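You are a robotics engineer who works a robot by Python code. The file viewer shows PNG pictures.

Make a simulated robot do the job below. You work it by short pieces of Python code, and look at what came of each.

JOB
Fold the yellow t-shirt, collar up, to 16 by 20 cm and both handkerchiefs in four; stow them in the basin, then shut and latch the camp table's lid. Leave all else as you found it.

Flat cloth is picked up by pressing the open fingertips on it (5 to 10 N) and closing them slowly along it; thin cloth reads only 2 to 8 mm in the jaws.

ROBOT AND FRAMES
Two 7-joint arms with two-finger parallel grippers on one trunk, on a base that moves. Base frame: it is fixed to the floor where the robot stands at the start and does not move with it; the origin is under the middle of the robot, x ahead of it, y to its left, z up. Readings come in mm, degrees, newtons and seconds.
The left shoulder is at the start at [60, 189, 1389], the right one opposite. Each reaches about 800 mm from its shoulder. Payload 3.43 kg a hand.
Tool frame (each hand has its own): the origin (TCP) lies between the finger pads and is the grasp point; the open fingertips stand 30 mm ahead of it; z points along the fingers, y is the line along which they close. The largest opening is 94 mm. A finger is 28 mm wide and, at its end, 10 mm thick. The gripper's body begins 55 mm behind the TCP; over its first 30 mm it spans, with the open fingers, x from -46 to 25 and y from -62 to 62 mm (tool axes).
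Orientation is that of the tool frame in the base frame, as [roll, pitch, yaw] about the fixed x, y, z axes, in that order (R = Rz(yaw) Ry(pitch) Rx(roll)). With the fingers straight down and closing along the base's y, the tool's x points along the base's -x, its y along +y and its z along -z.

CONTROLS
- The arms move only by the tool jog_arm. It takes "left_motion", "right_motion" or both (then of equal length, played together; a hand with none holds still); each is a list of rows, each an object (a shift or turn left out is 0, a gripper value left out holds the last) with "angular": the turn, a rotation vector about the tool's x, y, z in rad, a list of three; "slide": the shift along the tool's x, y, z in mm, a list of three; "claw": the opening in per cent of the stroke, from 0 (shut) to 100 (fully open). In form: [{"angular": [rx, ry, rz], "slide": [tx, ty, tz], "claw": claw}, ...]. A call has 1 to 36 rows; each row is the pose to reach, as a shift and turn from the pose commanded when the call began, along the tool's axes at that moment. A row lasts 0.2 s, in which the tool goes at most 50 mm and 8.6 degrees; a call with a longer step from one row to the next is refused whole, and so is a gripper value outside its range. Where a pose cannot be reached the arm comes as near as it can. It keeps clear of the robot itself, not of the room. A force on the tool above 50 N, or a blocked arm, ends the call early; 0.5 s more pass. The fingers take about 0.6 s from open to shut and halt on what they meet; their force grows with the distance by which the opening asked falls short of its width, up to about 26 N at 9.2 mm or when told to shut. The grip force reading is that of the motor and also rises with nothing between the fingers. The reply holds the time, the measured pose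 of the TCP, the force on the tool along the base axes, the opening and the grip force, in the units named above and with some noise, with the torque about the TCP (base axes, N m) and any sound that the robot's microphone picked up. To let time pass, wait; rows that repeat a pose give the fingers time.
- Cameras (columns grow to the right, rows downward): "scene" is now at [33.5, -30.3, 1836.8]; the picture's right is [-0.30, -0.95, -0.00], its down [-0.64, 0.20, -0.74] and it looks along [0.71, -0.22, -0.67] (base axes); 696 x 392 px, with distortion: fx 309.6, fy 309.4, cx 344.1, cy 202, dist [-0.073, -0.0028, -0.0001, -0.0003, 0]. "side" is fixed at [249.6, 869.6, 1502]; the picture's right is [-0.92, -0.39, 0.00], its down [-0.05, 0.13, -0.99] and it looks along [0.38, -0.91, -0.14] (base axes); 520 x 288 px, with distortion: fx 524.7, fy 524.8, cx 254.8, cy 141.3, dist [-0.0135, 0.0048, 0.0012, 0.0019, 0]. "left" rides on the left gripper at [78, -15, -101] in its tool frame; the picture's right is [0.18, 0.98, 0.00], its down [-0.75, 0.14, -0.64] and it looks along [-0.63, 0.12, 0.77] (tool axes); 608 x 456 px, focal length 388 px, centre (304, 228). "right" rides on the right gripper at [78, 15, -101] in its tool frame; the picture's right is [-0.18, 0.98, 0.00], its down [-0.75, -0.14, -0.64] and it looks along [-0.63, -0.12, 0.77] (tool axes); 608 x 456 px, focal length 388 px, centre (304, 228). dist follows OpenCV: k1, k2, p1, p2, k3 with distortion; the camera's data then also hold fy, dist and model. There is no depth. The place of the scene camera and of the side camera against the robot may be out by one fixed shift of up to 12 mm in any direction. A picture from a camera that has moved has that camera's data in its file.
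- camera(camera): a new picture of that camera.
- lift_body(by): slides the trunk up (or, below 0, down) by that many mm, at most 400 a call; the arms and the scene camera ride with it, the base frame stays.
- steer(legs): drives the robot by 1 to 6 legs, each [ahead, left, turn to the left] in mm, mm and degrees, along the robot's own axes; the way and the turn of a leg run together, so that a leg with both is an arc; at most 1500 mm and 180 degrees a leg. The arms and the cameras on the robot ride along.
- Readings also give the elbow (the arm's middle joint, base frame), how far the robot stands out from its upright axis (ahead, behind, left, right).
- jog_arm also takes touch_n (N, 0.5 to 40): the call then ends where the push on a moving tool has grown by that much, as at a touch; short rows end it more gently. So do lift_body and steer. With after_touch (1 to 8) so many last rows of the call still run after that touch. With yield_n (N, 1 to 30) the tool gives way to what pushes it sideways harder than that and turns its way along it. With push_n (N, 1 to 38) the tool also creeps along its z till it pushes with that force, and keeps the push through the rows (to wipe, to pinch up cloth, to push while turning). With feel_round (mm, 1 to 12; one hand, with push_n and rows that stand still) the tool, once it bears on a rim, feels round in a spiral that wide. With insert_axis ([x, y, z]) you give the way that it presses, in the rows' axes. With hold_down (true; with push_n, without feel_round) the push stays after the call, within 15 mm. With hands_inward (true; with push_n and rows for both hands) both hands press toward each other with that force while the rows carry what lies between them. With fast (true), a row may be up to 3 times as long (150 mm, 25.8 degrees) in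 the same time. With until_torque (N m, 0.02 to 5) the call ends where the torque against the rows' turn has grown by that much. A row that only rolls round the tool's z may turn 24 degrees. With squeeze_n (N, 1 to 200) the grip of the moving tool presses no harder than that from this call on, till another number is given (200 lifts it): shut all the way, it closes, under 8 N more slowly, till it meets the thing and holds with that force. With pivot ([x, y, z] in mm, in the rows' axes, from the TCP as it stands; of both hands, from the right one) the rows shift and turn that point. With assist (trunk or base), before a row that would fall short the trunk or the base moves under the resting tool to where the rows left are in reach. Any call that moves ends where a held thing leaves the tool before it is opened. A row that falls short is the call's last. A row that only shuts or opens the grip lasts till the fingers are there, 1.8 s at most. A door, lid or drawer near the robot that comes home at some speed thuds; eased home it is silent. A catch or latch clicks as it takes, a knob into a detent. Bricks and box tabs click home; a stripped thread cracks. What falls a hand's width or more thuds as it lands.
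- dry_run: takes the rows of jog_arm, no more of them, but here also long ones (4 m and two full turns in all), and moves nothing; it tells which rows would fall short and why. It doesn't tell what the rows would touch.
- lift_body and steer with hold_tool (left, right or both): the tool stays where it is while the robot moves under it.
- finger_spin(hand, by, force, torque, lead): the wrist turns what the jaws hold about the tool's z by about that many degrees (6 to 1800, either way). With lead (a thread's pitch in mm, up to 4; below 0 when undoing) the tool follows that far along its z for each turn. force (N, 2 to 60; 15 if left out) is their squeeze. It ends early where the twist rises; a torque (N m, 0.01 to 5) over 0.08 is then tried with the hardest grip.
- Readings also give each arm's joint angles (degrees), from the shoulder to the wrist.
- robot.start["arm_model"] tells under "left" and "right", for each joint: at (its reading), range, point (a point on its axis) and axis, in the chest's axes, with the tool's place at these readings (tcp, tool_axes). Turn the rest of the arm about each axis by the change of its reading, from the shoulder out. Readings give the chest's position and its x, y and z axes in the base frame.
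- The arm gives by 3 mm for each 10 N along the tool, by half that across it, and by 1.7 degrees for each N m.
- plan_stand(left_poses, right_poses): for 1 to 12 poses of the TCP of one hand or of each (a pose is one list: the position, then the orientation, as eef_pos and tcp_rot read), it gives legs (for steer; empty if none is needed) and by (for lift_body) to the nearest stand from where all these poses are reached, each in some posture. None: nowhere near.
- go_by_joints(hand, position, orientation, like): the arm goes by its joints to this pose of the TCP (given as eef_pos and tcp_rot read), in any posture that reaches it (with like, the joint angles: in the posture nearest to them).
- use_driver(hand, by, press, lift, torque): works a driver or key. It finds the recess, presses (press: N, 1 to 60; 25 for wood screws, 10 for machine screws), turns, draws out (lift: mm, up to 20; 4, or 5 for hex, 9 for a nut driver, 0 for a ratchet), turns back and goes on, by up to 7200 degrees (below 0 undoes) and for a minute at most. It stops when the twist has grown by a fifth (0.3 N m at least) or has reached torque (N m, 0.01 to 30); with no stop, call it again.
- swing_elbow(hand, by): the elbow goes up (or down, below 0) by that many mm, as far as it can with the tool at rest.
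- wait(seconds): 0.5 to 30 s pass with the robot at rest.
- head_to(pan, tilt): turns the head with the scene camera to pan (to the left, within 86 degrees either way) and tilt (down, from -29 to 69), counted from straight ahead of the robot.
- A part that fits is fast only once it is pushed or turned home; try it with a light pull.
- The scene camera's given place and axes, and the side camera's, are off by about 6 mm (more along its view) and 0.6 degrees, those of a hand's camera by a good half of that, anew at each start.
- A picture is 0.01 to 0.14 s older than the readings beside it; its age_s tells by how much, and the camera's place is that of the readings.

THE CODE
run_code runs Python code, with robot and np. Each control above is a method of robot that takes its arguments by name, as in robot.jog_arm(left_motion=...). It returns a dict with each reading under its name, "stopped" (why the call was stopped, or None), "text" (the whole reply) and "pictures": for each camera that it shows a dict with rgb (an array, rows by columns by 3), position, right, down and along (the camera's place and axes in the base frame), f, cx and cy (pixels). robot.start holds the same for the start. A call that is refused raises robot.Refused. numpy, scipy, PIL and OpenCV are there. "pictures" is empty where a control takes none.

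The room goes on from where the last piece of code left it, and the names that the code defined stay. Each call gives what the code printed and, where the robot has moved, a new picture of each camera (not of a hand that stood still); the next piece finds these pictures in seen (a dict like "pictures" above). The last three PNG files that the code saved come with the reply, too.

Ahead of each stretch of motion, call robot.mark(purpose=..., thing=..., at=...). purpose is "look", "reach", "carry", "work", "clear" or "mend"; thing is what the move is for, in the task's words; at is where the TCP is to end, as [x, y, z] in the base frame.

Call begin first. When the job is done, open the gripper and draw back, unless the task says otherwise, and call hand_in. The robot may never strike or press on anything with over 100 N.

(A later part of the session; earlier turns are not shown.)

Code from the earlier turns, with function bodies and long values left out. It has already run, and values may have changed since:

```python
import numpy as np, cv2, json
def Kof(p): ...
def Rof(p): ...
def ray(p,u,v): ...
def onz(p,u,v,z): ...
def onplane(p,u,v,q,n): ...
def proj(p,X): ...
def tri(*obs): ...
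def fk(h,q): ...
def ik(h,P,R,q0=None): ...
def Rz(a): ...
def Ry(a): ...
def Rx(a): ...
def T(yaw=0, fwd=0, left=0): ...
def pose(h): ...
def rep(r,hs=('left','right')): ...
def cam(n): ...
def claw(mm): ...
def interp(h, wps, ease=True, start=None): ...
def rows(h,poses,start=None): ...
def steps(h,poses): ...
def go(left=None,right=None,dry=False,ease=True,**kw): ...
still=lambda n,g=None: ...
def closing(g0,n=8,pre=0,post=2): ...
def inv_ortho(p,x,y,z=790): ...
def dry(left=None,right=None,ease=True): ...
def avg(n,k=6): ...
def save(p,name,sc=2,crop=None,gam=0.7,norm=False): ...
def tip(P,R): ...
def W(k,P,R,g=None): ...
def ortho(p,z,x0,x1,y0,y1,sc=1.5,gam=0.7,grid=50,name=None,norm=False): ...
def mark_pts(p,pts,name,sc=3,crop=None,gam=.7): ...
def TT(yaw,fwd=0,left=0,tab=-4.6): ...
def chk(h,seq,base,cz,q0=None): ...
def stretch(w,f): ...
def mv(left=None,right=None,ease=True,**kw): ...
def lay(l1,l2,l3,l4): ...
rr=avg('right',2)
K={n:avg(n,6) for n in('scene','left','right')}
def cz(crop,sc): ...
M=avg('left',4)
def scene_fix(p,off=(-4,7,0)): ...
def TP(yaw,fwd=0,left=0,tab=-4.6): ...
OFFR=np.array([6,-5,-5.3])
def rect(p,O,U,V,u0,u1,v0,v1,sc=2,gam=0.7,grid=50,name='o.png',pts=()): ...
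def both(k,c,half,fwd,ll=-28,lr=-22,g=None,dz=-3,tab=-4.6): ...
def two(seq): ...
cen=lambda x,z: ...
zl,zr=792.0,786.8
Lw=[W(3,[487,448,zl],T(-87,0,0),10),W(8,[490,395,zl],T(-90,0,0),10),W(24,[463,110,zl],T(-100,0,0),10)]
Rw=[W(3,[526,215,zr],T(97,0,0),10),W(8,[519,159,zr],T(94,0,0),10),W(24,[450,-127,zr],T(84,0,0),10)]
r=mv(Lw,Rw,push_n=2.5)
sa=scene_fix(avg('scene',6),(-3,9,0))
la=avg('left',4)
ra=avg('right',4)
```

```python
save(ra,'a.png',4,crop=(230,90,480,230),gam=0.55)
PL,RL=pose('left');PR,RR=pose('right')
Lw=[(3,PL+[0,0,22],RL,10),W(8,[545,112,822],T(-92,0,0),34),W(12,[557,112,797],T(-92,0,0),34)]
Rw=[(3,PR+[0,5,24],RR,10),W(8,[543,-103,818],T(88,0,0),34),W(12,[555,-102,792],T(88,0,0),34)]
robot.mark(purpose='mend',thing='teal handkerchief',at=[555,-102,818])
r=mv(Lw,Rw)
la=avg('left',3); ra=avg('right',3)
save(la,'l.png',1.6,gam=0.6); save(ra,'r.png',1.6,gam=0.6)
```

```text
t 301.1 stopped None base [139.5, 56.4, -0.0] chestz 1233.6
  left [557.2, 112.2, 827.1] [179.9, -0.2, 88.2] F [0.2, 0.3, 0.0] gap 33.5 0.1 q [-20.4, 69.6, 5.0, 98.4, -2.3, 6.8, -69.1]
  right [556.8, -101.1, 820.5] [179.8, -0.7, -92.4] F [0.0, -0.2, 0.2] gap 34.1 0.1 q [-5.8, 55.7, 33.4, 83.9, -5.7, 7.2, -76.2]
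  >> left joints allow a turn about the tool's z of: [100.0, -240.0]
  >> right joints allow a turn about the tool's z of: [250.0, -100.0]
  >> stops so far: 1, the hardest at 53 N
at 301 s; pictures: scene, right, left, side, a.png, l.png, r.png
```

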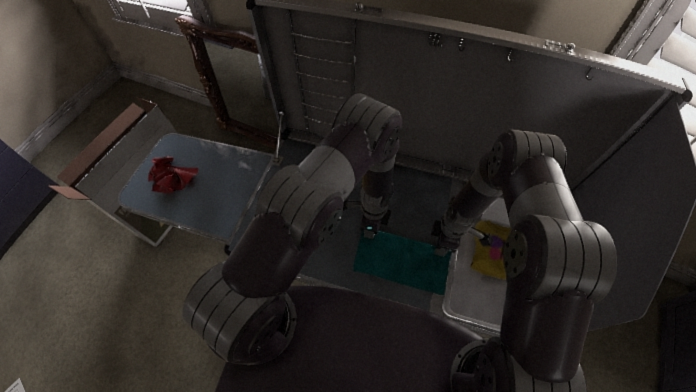

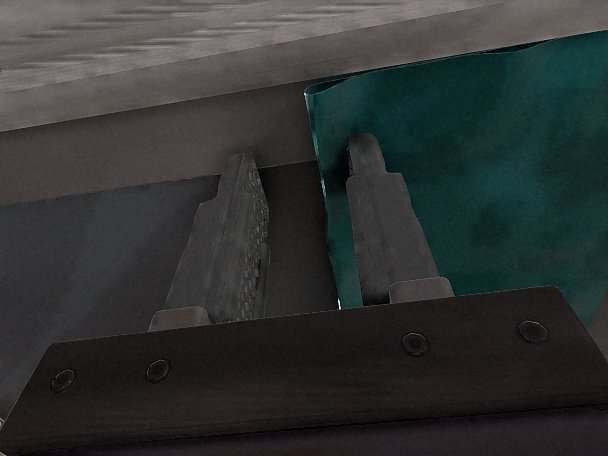

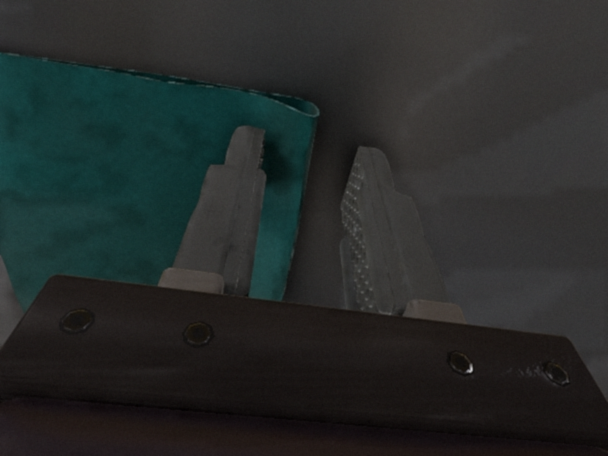

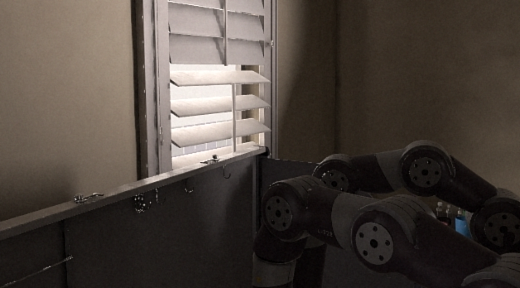

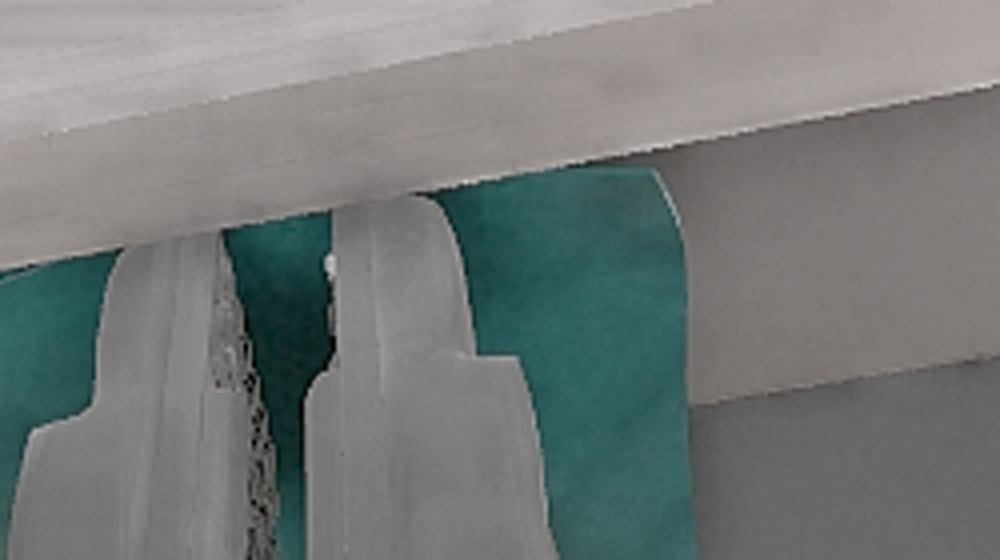

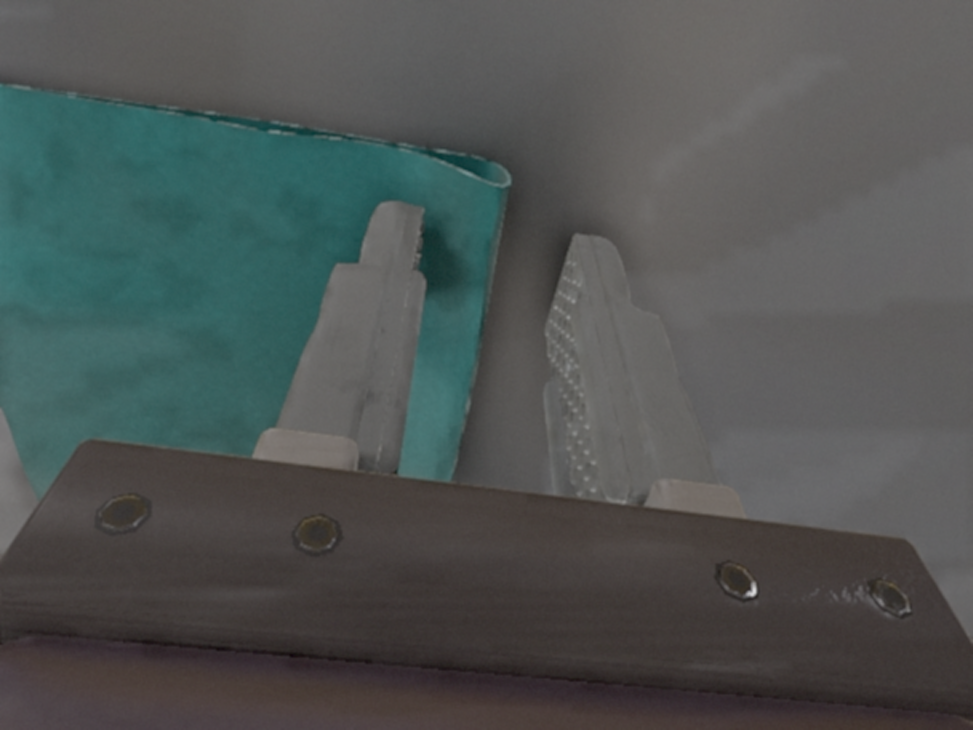

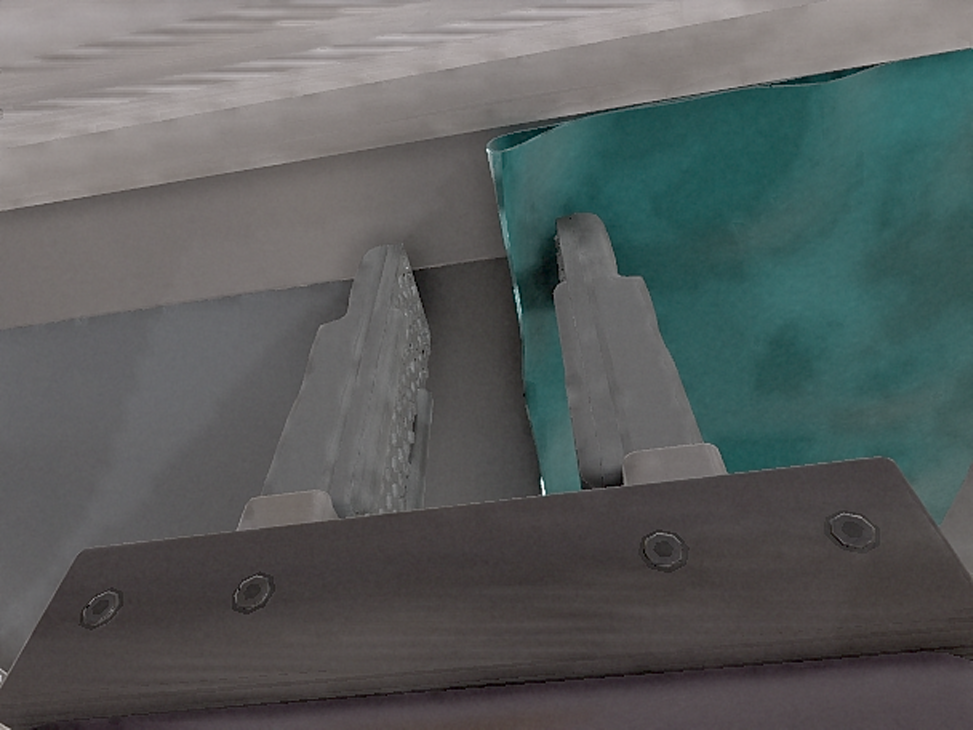

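```python
PL,RL=pose('left');PR,RR=pose('right')
r=mv([(2,PL+[-1,0,-2],RL,34)],[(2,PR+[-5,0,-1],RR,34)])
r=rep(robot.jog_arm(left_motion=closing(34,7,3,3),right_motion=closing(34,7,3,3),push_n=4,squeeze_n=16),['left','right'])
la=avg('left',3); ra=avg('right',3)
save(la,'l.png',3,crop=(150,20,450,260),gam=0.6); save(ra,'r.png',3,crop=(150,20,450,260),gam=0.6)
```

```text
t 301.8 stopped None base [139.5, 56.4, -0.0] chestz 1233.6
  left [556.6, 112.0, 825.6] [179.9, -0.2, 88.2] F [0.3, 0.4, 0.6] gap 33.5 0.2 q [-20.4, 69.9, 5.1, 98.3, -2.4, 6.6, -68.9]
  right [552.4, -101.3, 819.8] [179.7, -0.7, -91.9] F [0.0, -0.4, -0.1] gap 34.1 0.0 q [-5.8, 55.5, 33.8, 84.5, -6.0, 6.5, -76.5]
  >> left joints allow a turn about the tool's z of: [100.0, -240.0]
  >> right joints allow a turn about the tool's z of: [250.0, -140.0]
  >> stops so far: 1, the hardest at 53 N
t 305.6 stopped None base [139.5, 56.5, -0.0] chestz 1233.7
  left [556.1, 112.1, 821.7] [-179.9, -0.3, 88.1] F [0.1, 1.0, 3.2] gap 2.2 16.4 q [-20.4, 70.6, 5.0, 97.6, -1.9, 6.9, -69.4]
  right [552.5, -100.9, 817.8] [179.7, -1.2, -91.9] F [0.1, -1.0, 5.2] gap 1.9 16.4 q [-6.1, 55.7, 34.3, 83.7, -9.5, 6.8, -72.6]
  >> left joints allow a turn about the tool's z of: [100.0, -240.0]
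  >> right joints allow a turn about the tool's z of: [250.0, -150.0]
  >> stops so far: 1, the hardest at 53 N
at 306 s; pictures: scene, right, left, side, l.png, r.png
```

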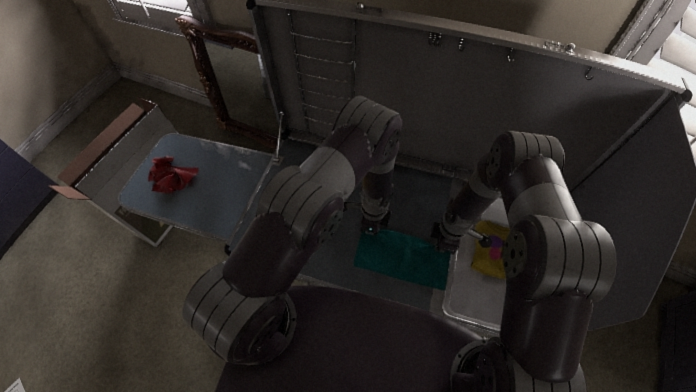

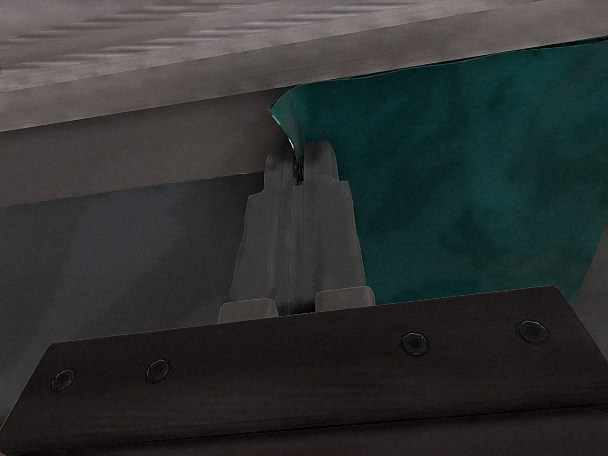

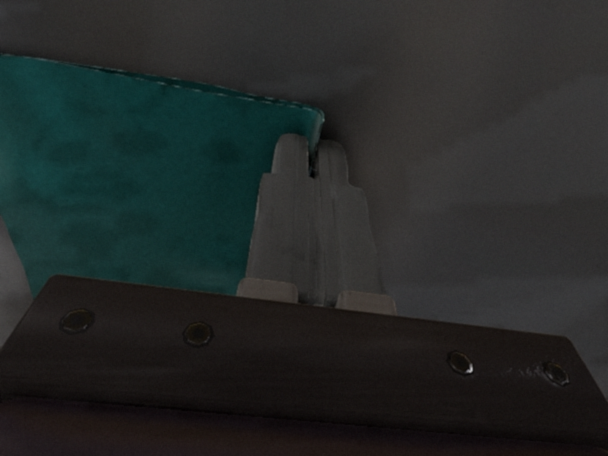

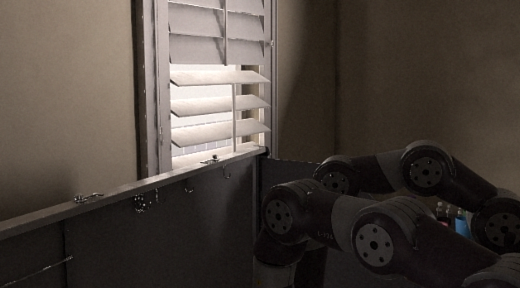

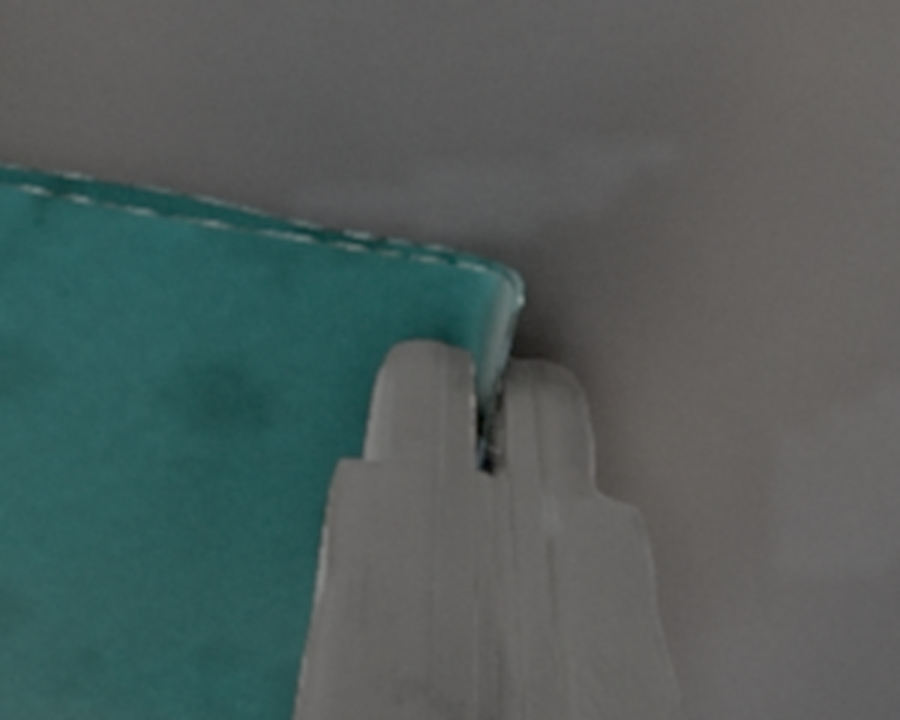

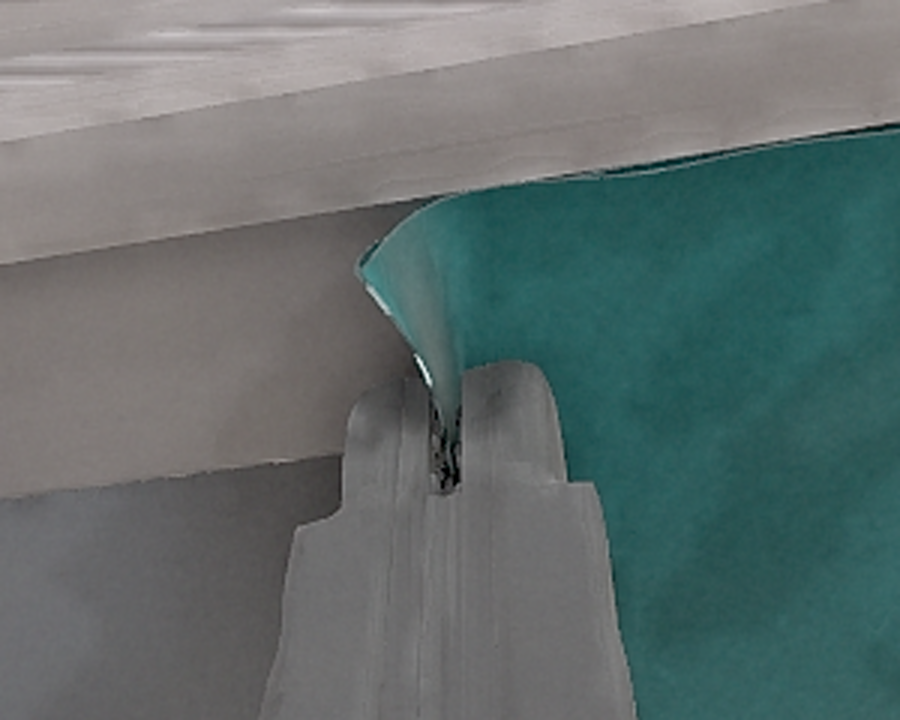

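```python
def bb(k,x,yr,z,fwd=0,ang=-4.6,d=211,g=None):
    pr=np.array([x,yr,787.2+z]); e=Rz(ang)@np.array([0,1.,0]); pl=pr-OFFR+d*e
    return W(k,pl,TP(-90,fwd,0,ang),g),W(k,pr,TP(90,fwd,0,ang),g)
Lw,Rw=two([bb(4,545,-97,35,0,-2.6,209),bb(9,490,-99,110,0,-3.5),bb(13,435,-122,152,0),bb(16,418,-145,150,0)])
robot.mark(purpose='mend',thing='teal handkerchief',at=[float(v) for v in Rw[-1][1]])
r=mv(Lw,Rw)
sa=scene_fix(avg('scene',6),(-3,9,0)); save(sa,'s.png',6,crop=(340,215,510,330),gam=0.55)
la=avg('left',3); ra=avg('right',3)
save(la,'l.png',1.6,gam=0.6); save(ra,'r.png',1.6,gam=0.6)
```

```text
t 309.3 stopped None base [139.5, 56.4, -0.0] chestz 1233.5
  left [429.3, 70.5, 971.5] [179.7, 0.1, 85.5] F [0.3, 0.4, 0.2] gap 2.2 15.1 q [-37.2, 36.8, 9.7, 130.1, -2.6, 3.0, -54.6]
  right [416.7, -146.4, 965.2] [-179.8, 0.5, -94.4] F [0.3, -0.1, -0.2] gap 1.9 15.4 q [3.6, 4.0, 56.9, 116.1, 10.1, 2.8, -99.4]
  >> left joints allow a turn about the tool's z of: [120.0, -240.0]
  >> right joints allow a turn about the tool's z of: [360.0, -240.0]
  >> stops so far: 1, the hardest at 53 N
at 310 s; pictures: scene, right, left, side, s.png, l.png, r.png
```

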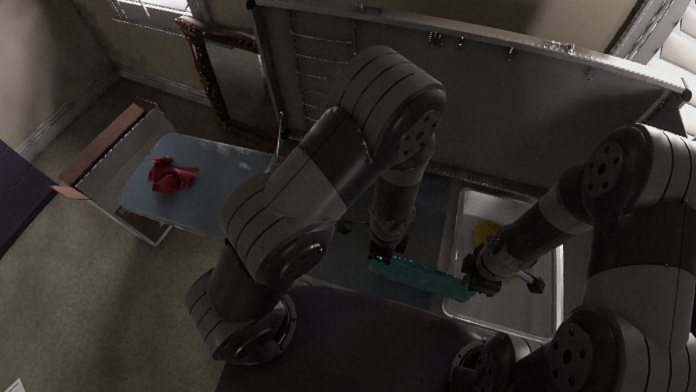

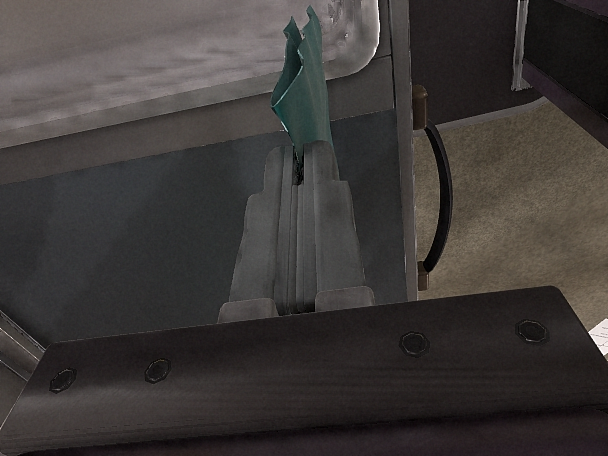

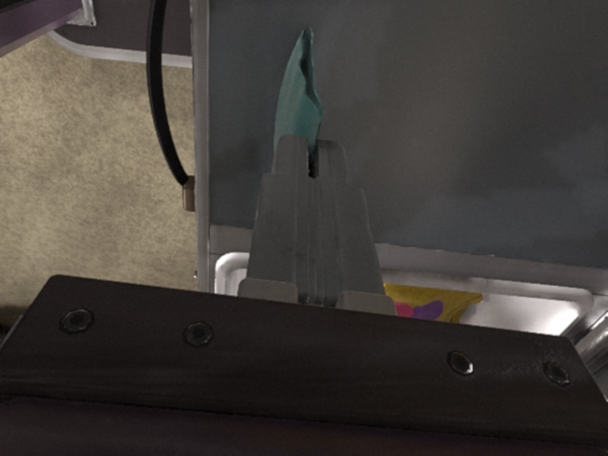

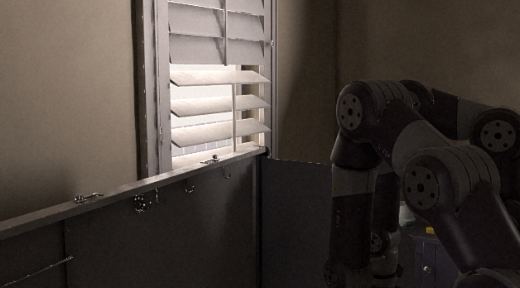

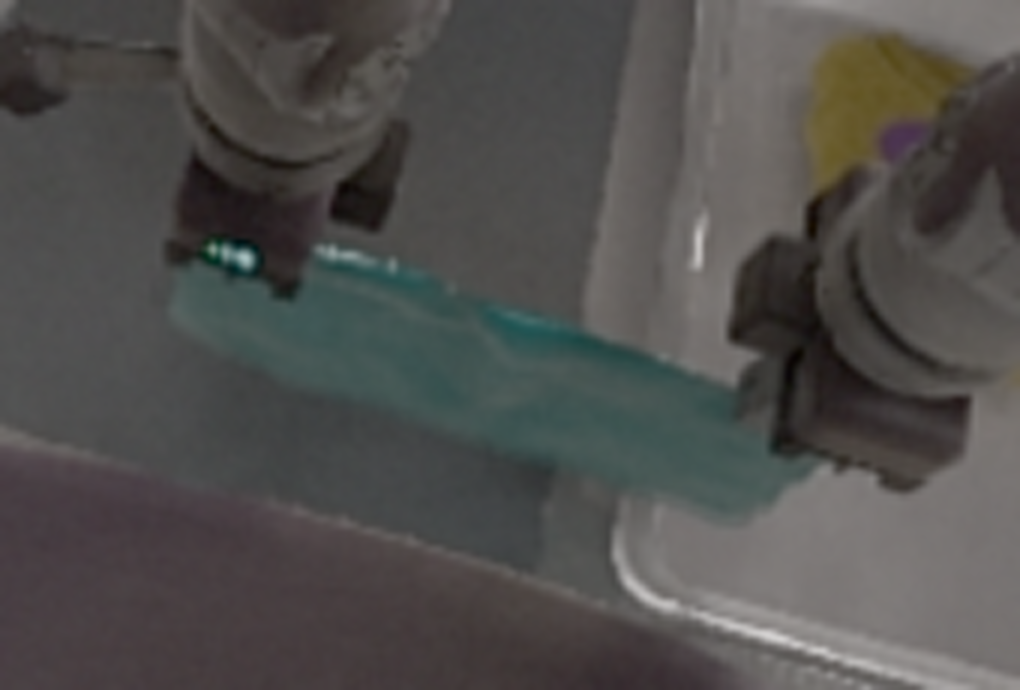

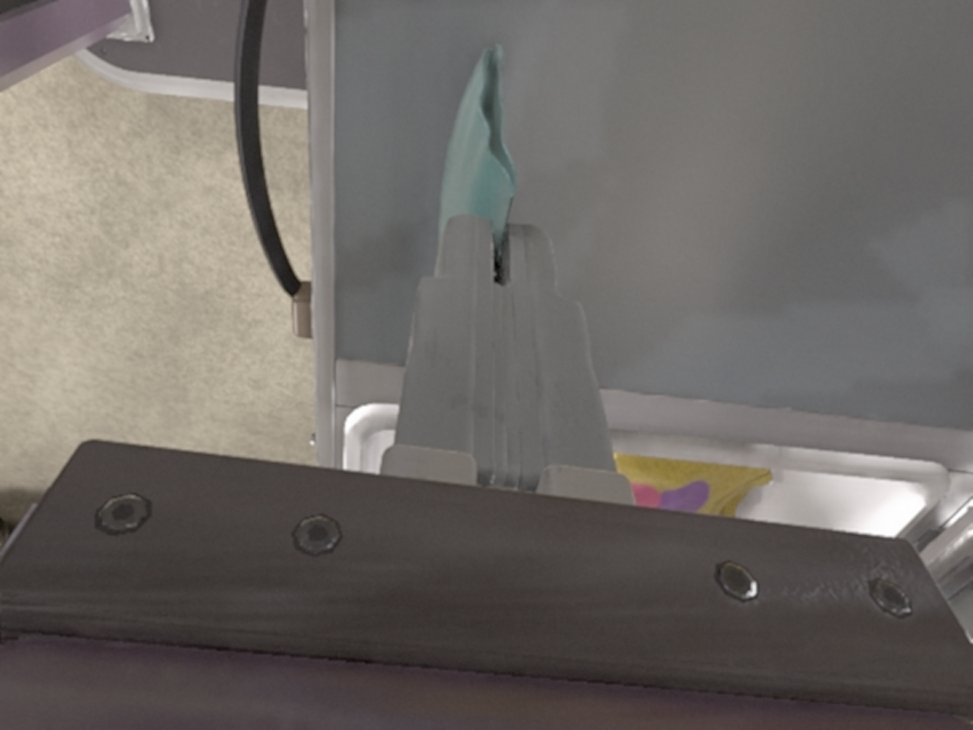

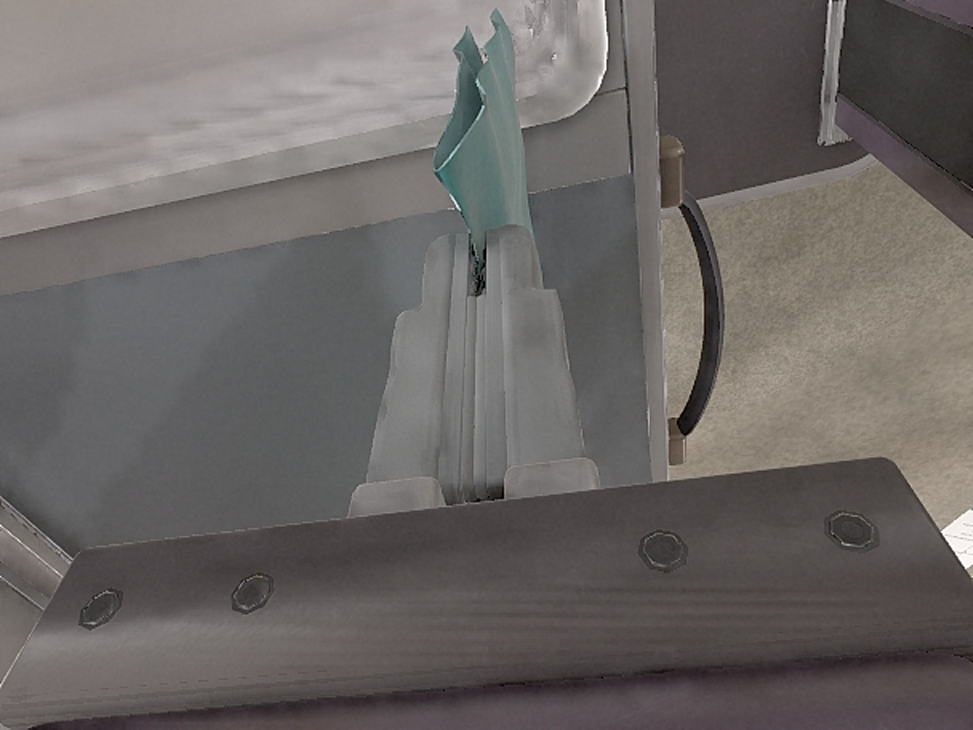

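```python
yy=lambda x:-138-(x-420)*0.0805
Lw,Rw=two([bb(3,410,yy(410),130,0),bb(6,450,yy(450),108,-5),bb(10,500,yy(500),68,-14),bb(15,550,yy(550),19,-25)])
r=mv(Lw,Rw)
sa=scene_fix(avg('scene',6),(-3,9,0)); ortho(sa,793,360,640,-220,170,2.6,name='o.png')
la=avg('left',3); ra=avg('right',3)
ortho(la,796,380,620,-100,200,2.6,name='l.png'); ortho(ra,794,380,620,-220,80,2.6,name='r.png');
```

```text
left hand would fall short: row 15 (row 15: joint 6 at its end (1 is at the shoulder); short by 4.0 mm and 1.0 degrees; no clear posture reaches the last pose from here; it does with the base 100.0 mm ahead and 0.0 to the left; it does with the tool turned by [9.0, -11.0, -4.0] degrees about the base axes; with assist the robot looks for a place from which the rows are in reach)
Traceback (most recent call last):
  File "code95", line 4, in <module>
    r=mv(Lw,Rw)
  File "code46", line 18, in mv
    if not dry(l,r_,ease): raise RuntimeError('dry run failed')
                           ^^^^^^^^^^^^^^^^^^^^^^^^^^^^^^^^^^^^
RuntimeError: dry run failed
at 310 s; pictures: scene, side
```

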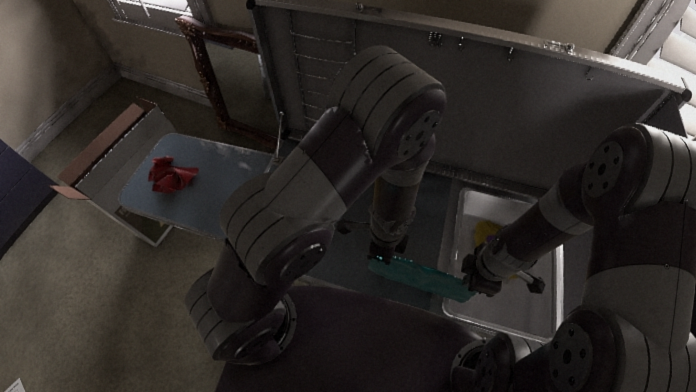

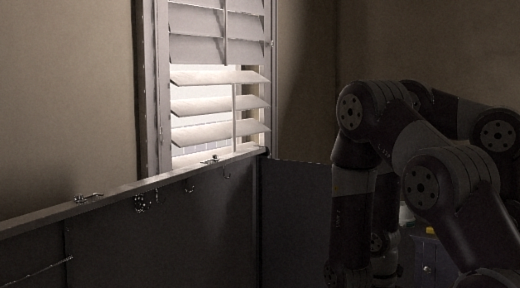

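```python
Lw,Rw=two([bb(3,410,yy(410),130,0),bb(6,450,yy(450),108,-5),bb(10,500,yy(500),68,-12),bb(15,550,yy(550),18,-19)])
r=mv(Lw,Rw)
sa=scene_fix(avg('scene',6),(-3,9,0)); ortho(sa,793,360,640,-220,170,2.6,name='o.png')
la=avg('left',3); ra=avg('right',3)
ortho(la,796,380,620,-100,200,2.6,name='l.png'); ortho(ra,794,380,620,-220,80,2.6,name='r.png');
```

```text
t 313.7 stopped None base [139.5, 56.4, -0.0] chestz 1235.0
  left [570.0, 65.7, 838.2] [-161.0, 0.0, 85.3] F [0.1, 0.4, 0.3] gap 2.2 15.0 q [-22.8, 76.0, 7.2, 69.4, 8.1, 45.6, -78.4]
  right [559.8, -150.1, 833.9] [161.0, -0.2, -94.7] F [-0.3, 0.0, 0.0] gap 1.9 15.9 q [2.7, 70.5, 11.0, 81.3, 0.8, 36.1, -88.7]
  >> left joints allow a turn about the tool's z of: [90.0, -250.0]
  >> right joints allow a turn about the tool's z of: [260.0, -80.0]
  >> stops so far: 1, the hardest at 53 N
at 314 s; pictures: scene, right, left, side, o.png, l.png, r.png
```

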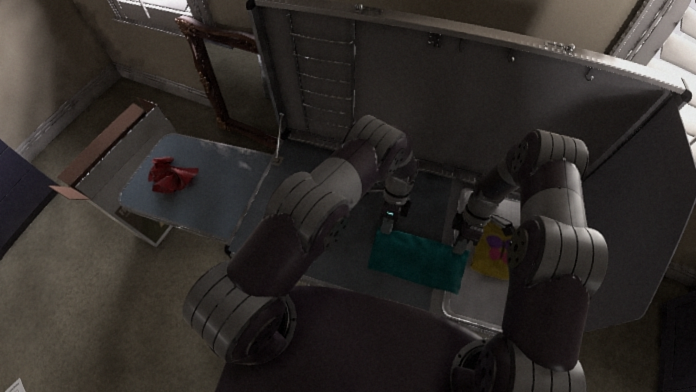

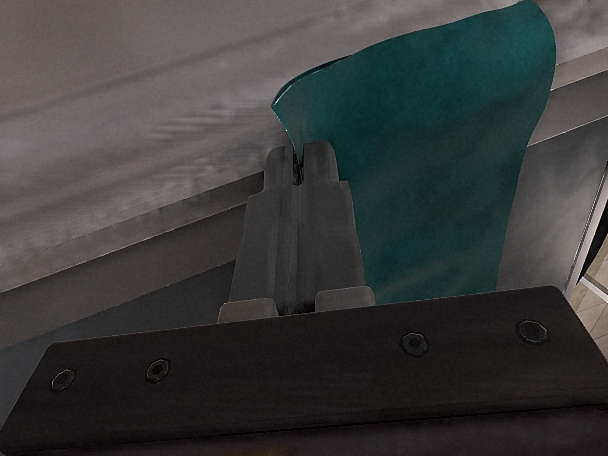

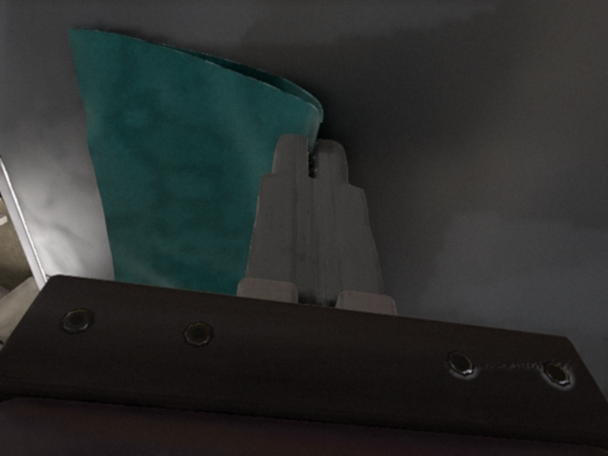

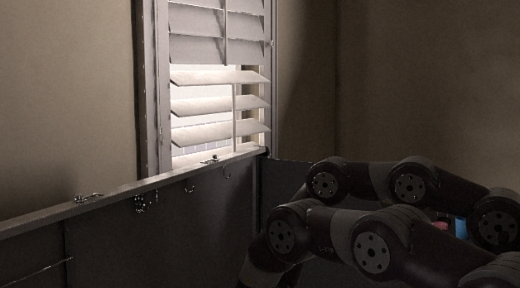

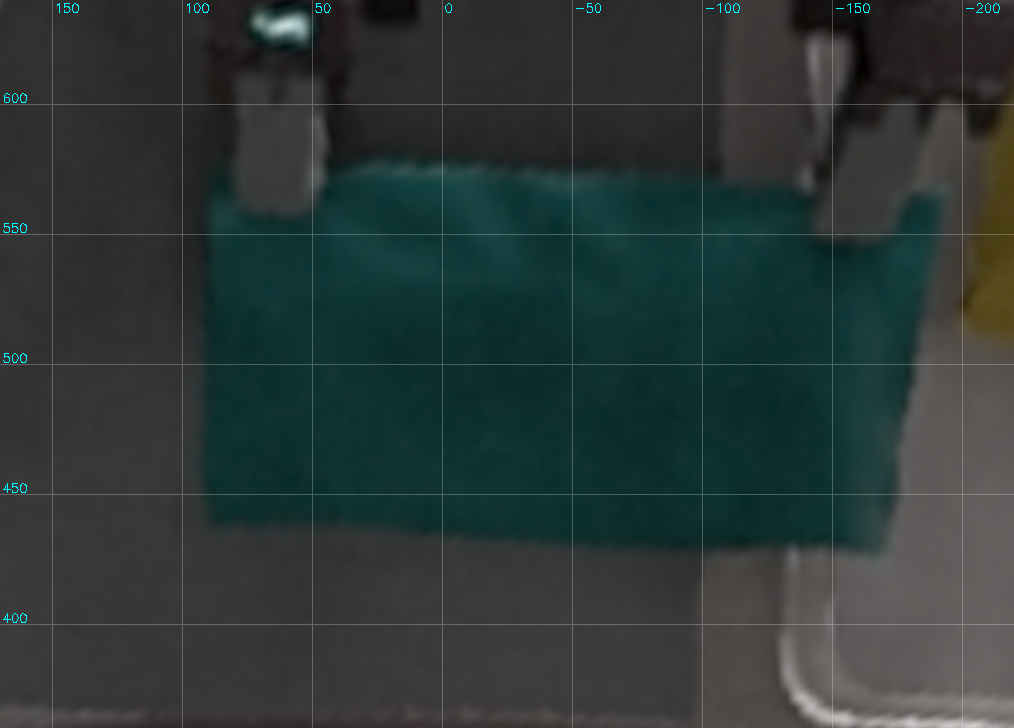

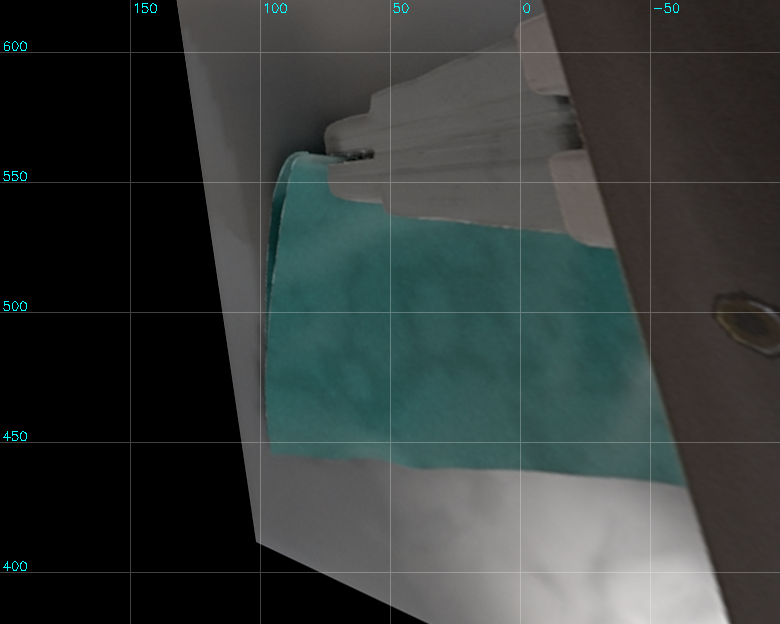

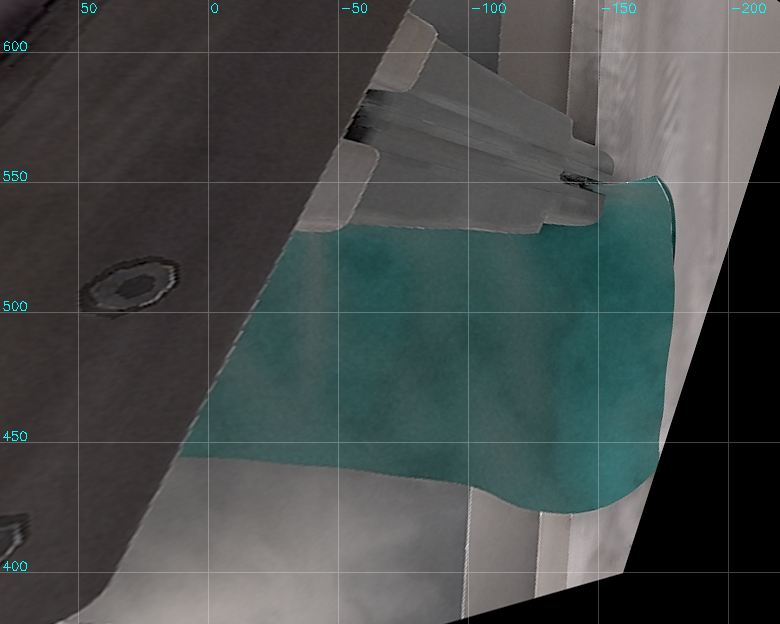

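```python
PL,RL=pose('left');PR,RR=pose('right')
fl=PL+30*RL[:,2]; fr=PR+30*RR[:,2]
Rc=TT(0,0,45)
Lw=[W(3,fl+[2,0,5],RL,22),W(6,fl+[14,0,32],RL,22),W(12,[560,130,900],T(-80,0,0),25),W(25,[500,300,960],T(-30,5,0),25)]
Rw=[W(3,fr+[2,0,6],RR,22),W(6,fr+[14,0,34],RR,24),W(11,[545,-185,868],T(65,-4,10),34),W(19,[510,-212,835],TT(18,0,36),36),W(25,[501,-200,794],Rc,36)]
robot.mark(purpose='reach',thing='teal handkerchief',at=[float(v) for v in Rw[-1][1]])
r=mv(Lw,Rw)
sa=scene_fix(avg('scene',6),(-3,9,0)); ortho(sa,793,360,640,-220,170,2.6,name='o.png')
ra=avg('right',3); save(ra,'r.png',2,gam=0.6)
```

```text
t 319.3 stopped None base [139.5, 56.4, -0.0] chestz 1233.4
  left [497.7, 300.1, 990.0] [177.8, 4.1, 150.0] F [0.3, 0.4, 0.3] gap 24.5 0.1 q [11.7, 25.0, 23.5, 122.7, 14.9, 4.3, -56.3]
  right [498.6, -220.8, 814.9] [135.0, 0.0, 175.4] F [0.1, -0.6, -0.6] gap 37.2 0.0 q [38.8, 78.4, 12.4, 85.1, 52.7, 47.3, -85.6]
  >> left joints allow a turn about the tool's z of: [120.0, -310.0]
  >> right joints allow a turn about the tool's z of: [260.0, -90.0]
  >> stops so far: 1, the hardest at 53 N
at 319 s; pictures: scene, right, left, side, o.png, r.png
```

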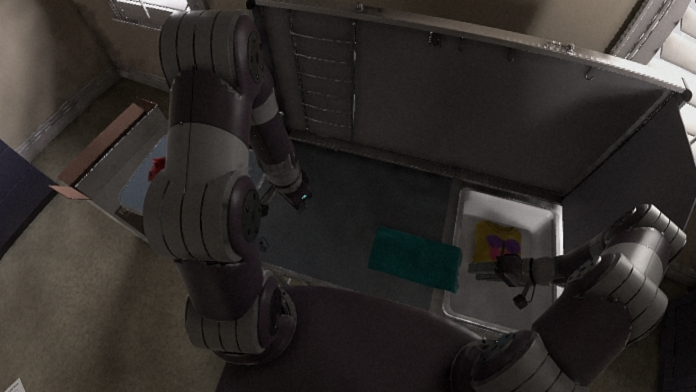

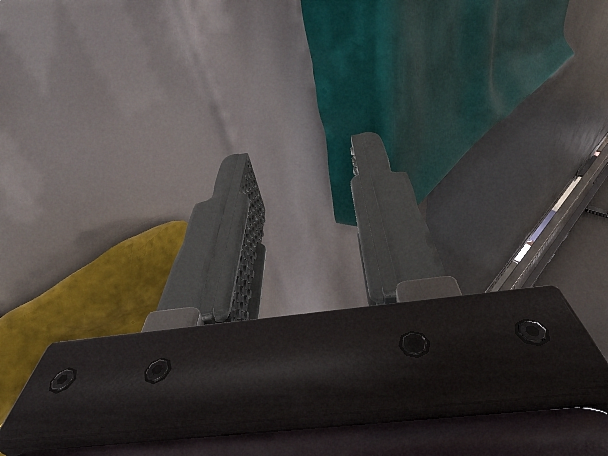

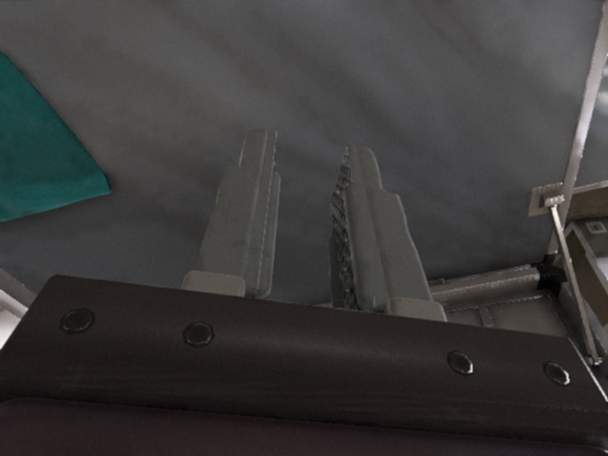

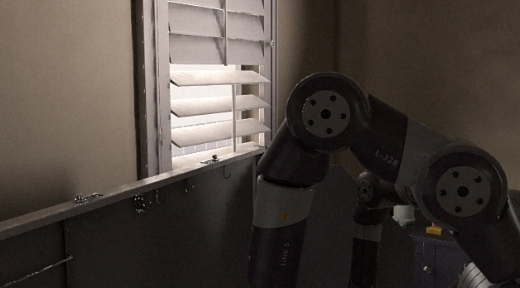

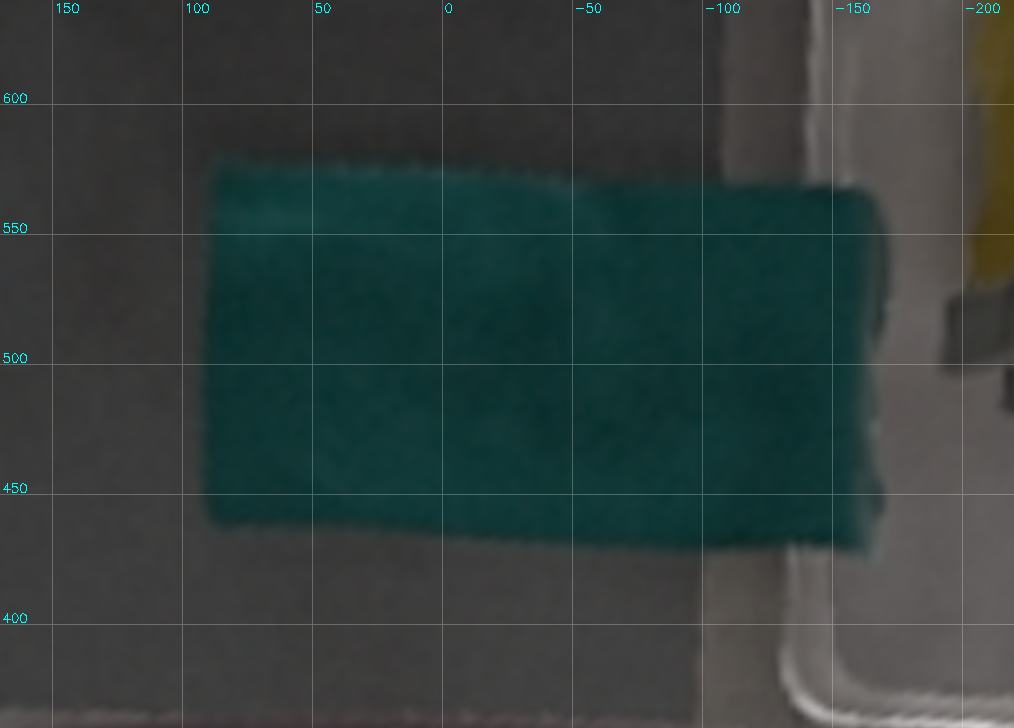

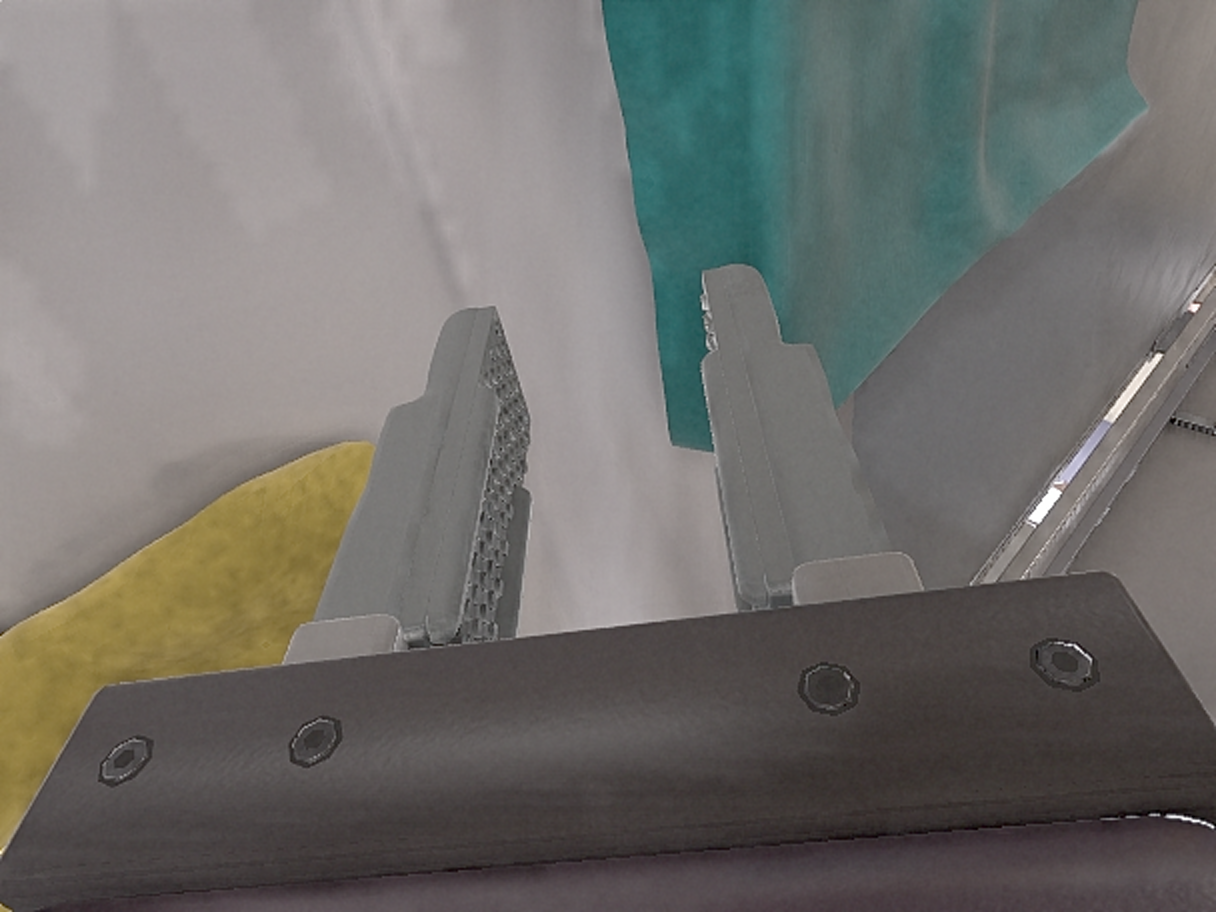

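```python
for uv in [(302,0),(315,85),(322,130),(336,222)]:
    print(uv,[np.round(onz(ra,*uv,z)).tolist() for z in (785,775,765,755)])
print('shoulder',[np.round(onz(ra,398,80,z)).tolist() for z in (800,795,790)])
print('lip/far',[np.round(onz(ra,422,203,z)).tolist() for z in (800,795,790)])
print(sa['position'],ra['position'])
save(sa,'s.png',12,crop=(425,232,505,305),gam=0.55)
```

```text
(302, 0) [[449.0, -174.0, 785.0], [452.0, -165.0, 775.0], [455.0, -155.0, 765.0], [458.0, -146.0, 755.0]]
(315, 85) [[478.0, -177.0, 785.0], [484.0, -168.0, 775.0], [489.0, -159.0, 765.0], [495.0, -150.0, 755.0]]
(322, 130) [[497.0, -179.0, 785.0], [505.0, -170.0, 775.0], [512.0, -161.0, 765.0], [519.0, -152.0, 755.0]]
(336, 222) [[547.0, -184.0, 785.0], [559.0, -175.0, 775.0], [571.0, -167.0, 765.0], [582.0, -159.0, 755.0]]
shoulder [[490.0, -144.0, 800.0], [494.0, -137.0, 795.0], [498.0, -131.0, 790.0]]
lip/far [[569.0, -131.0, 800.0], [577.0, -124.0, 795.0], [585.0, -116.0, 790.0]]
[ 152.4   82.7 1654.2] [ 415.8 -275.5  896.4]
at 319 s; pictures: s.png
```

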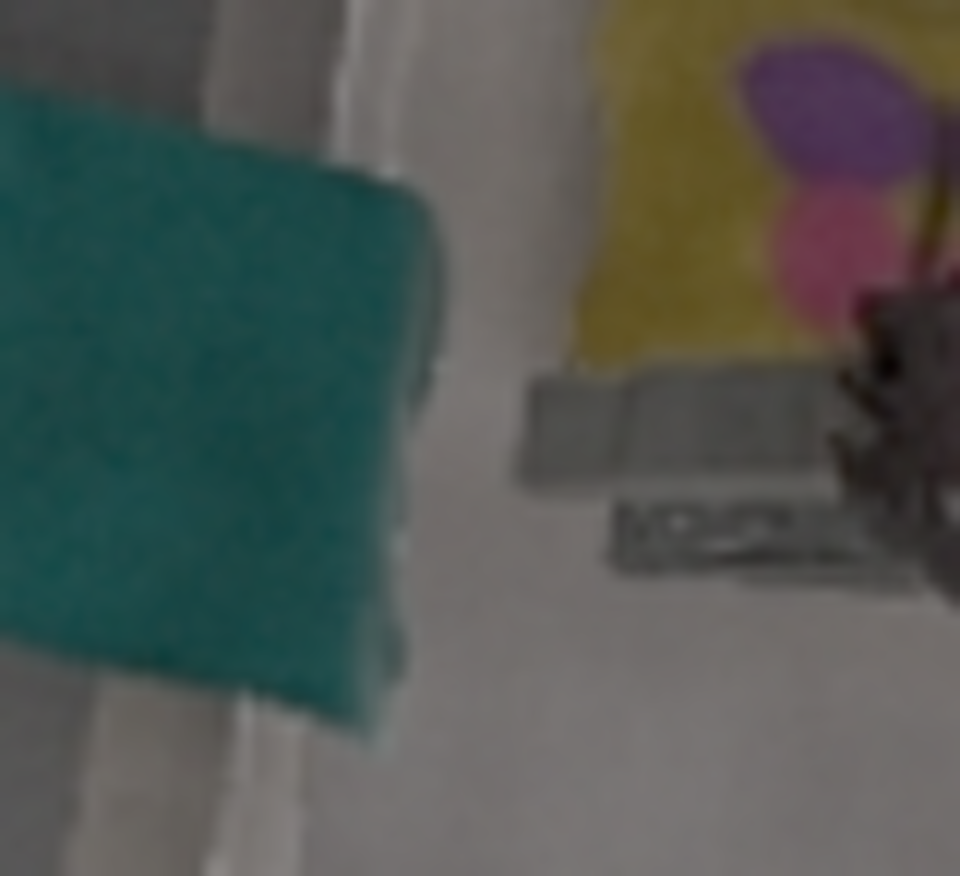

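```python
Rc=TT(0,-8,40)
def LP(k,L,g,R=None):
    R=Rc if R is None else R
    return W(k,np.array(L,float)+g/2*R[:,1],R,g)
Rw=[LP(7,[500,-180,757],68)]
print(Rc[:,1],Rc[:,2])
r=mv(None,Rw)
r=mv(None,[LP(5,[502,-158,757],68)],touch_n=3)
ra=avg('right',3); save(ra,'r.png',2,gam=0.6)
```

```text
[0.1 0.8 0.6] [-0.1  0.6 -0.8]
t 321.1 stopped None base [139.5, 56.4, -0.0] chestz 1233.4
  right [505.3, -173.1, 801.8] [139.7, -6.2, 180.0] F [0.0, 0.0, -0.4] gap 68.2 0.1 q [28.0, 78.8, 12.5, 85.3, 51.7, 42.7, -76.5]
  >> right joints allow a turn about the tool's z of: [250.0, -100.0]
  >> stops so far: 1, the hardest at 53 N
t 322.5 stopped None base [139.5, 56.4, -0.0] chestz 1233.4
  right [506.8, -151.5, 801.3] [139.7, -6.3, -179.5] F [0.0, 0.0, -0.5] gap 68.2 0.0 q [24.8, 78.0, 13.9, 86.1, 55.4, 41.8, -78.0]
  >> right joints allow a turn about the tool's z of: [250.0, -100.0]
  >> stops so far: 1, the hardest at 53 N
at 323 s; pictures: scene, right, side, r.png
```

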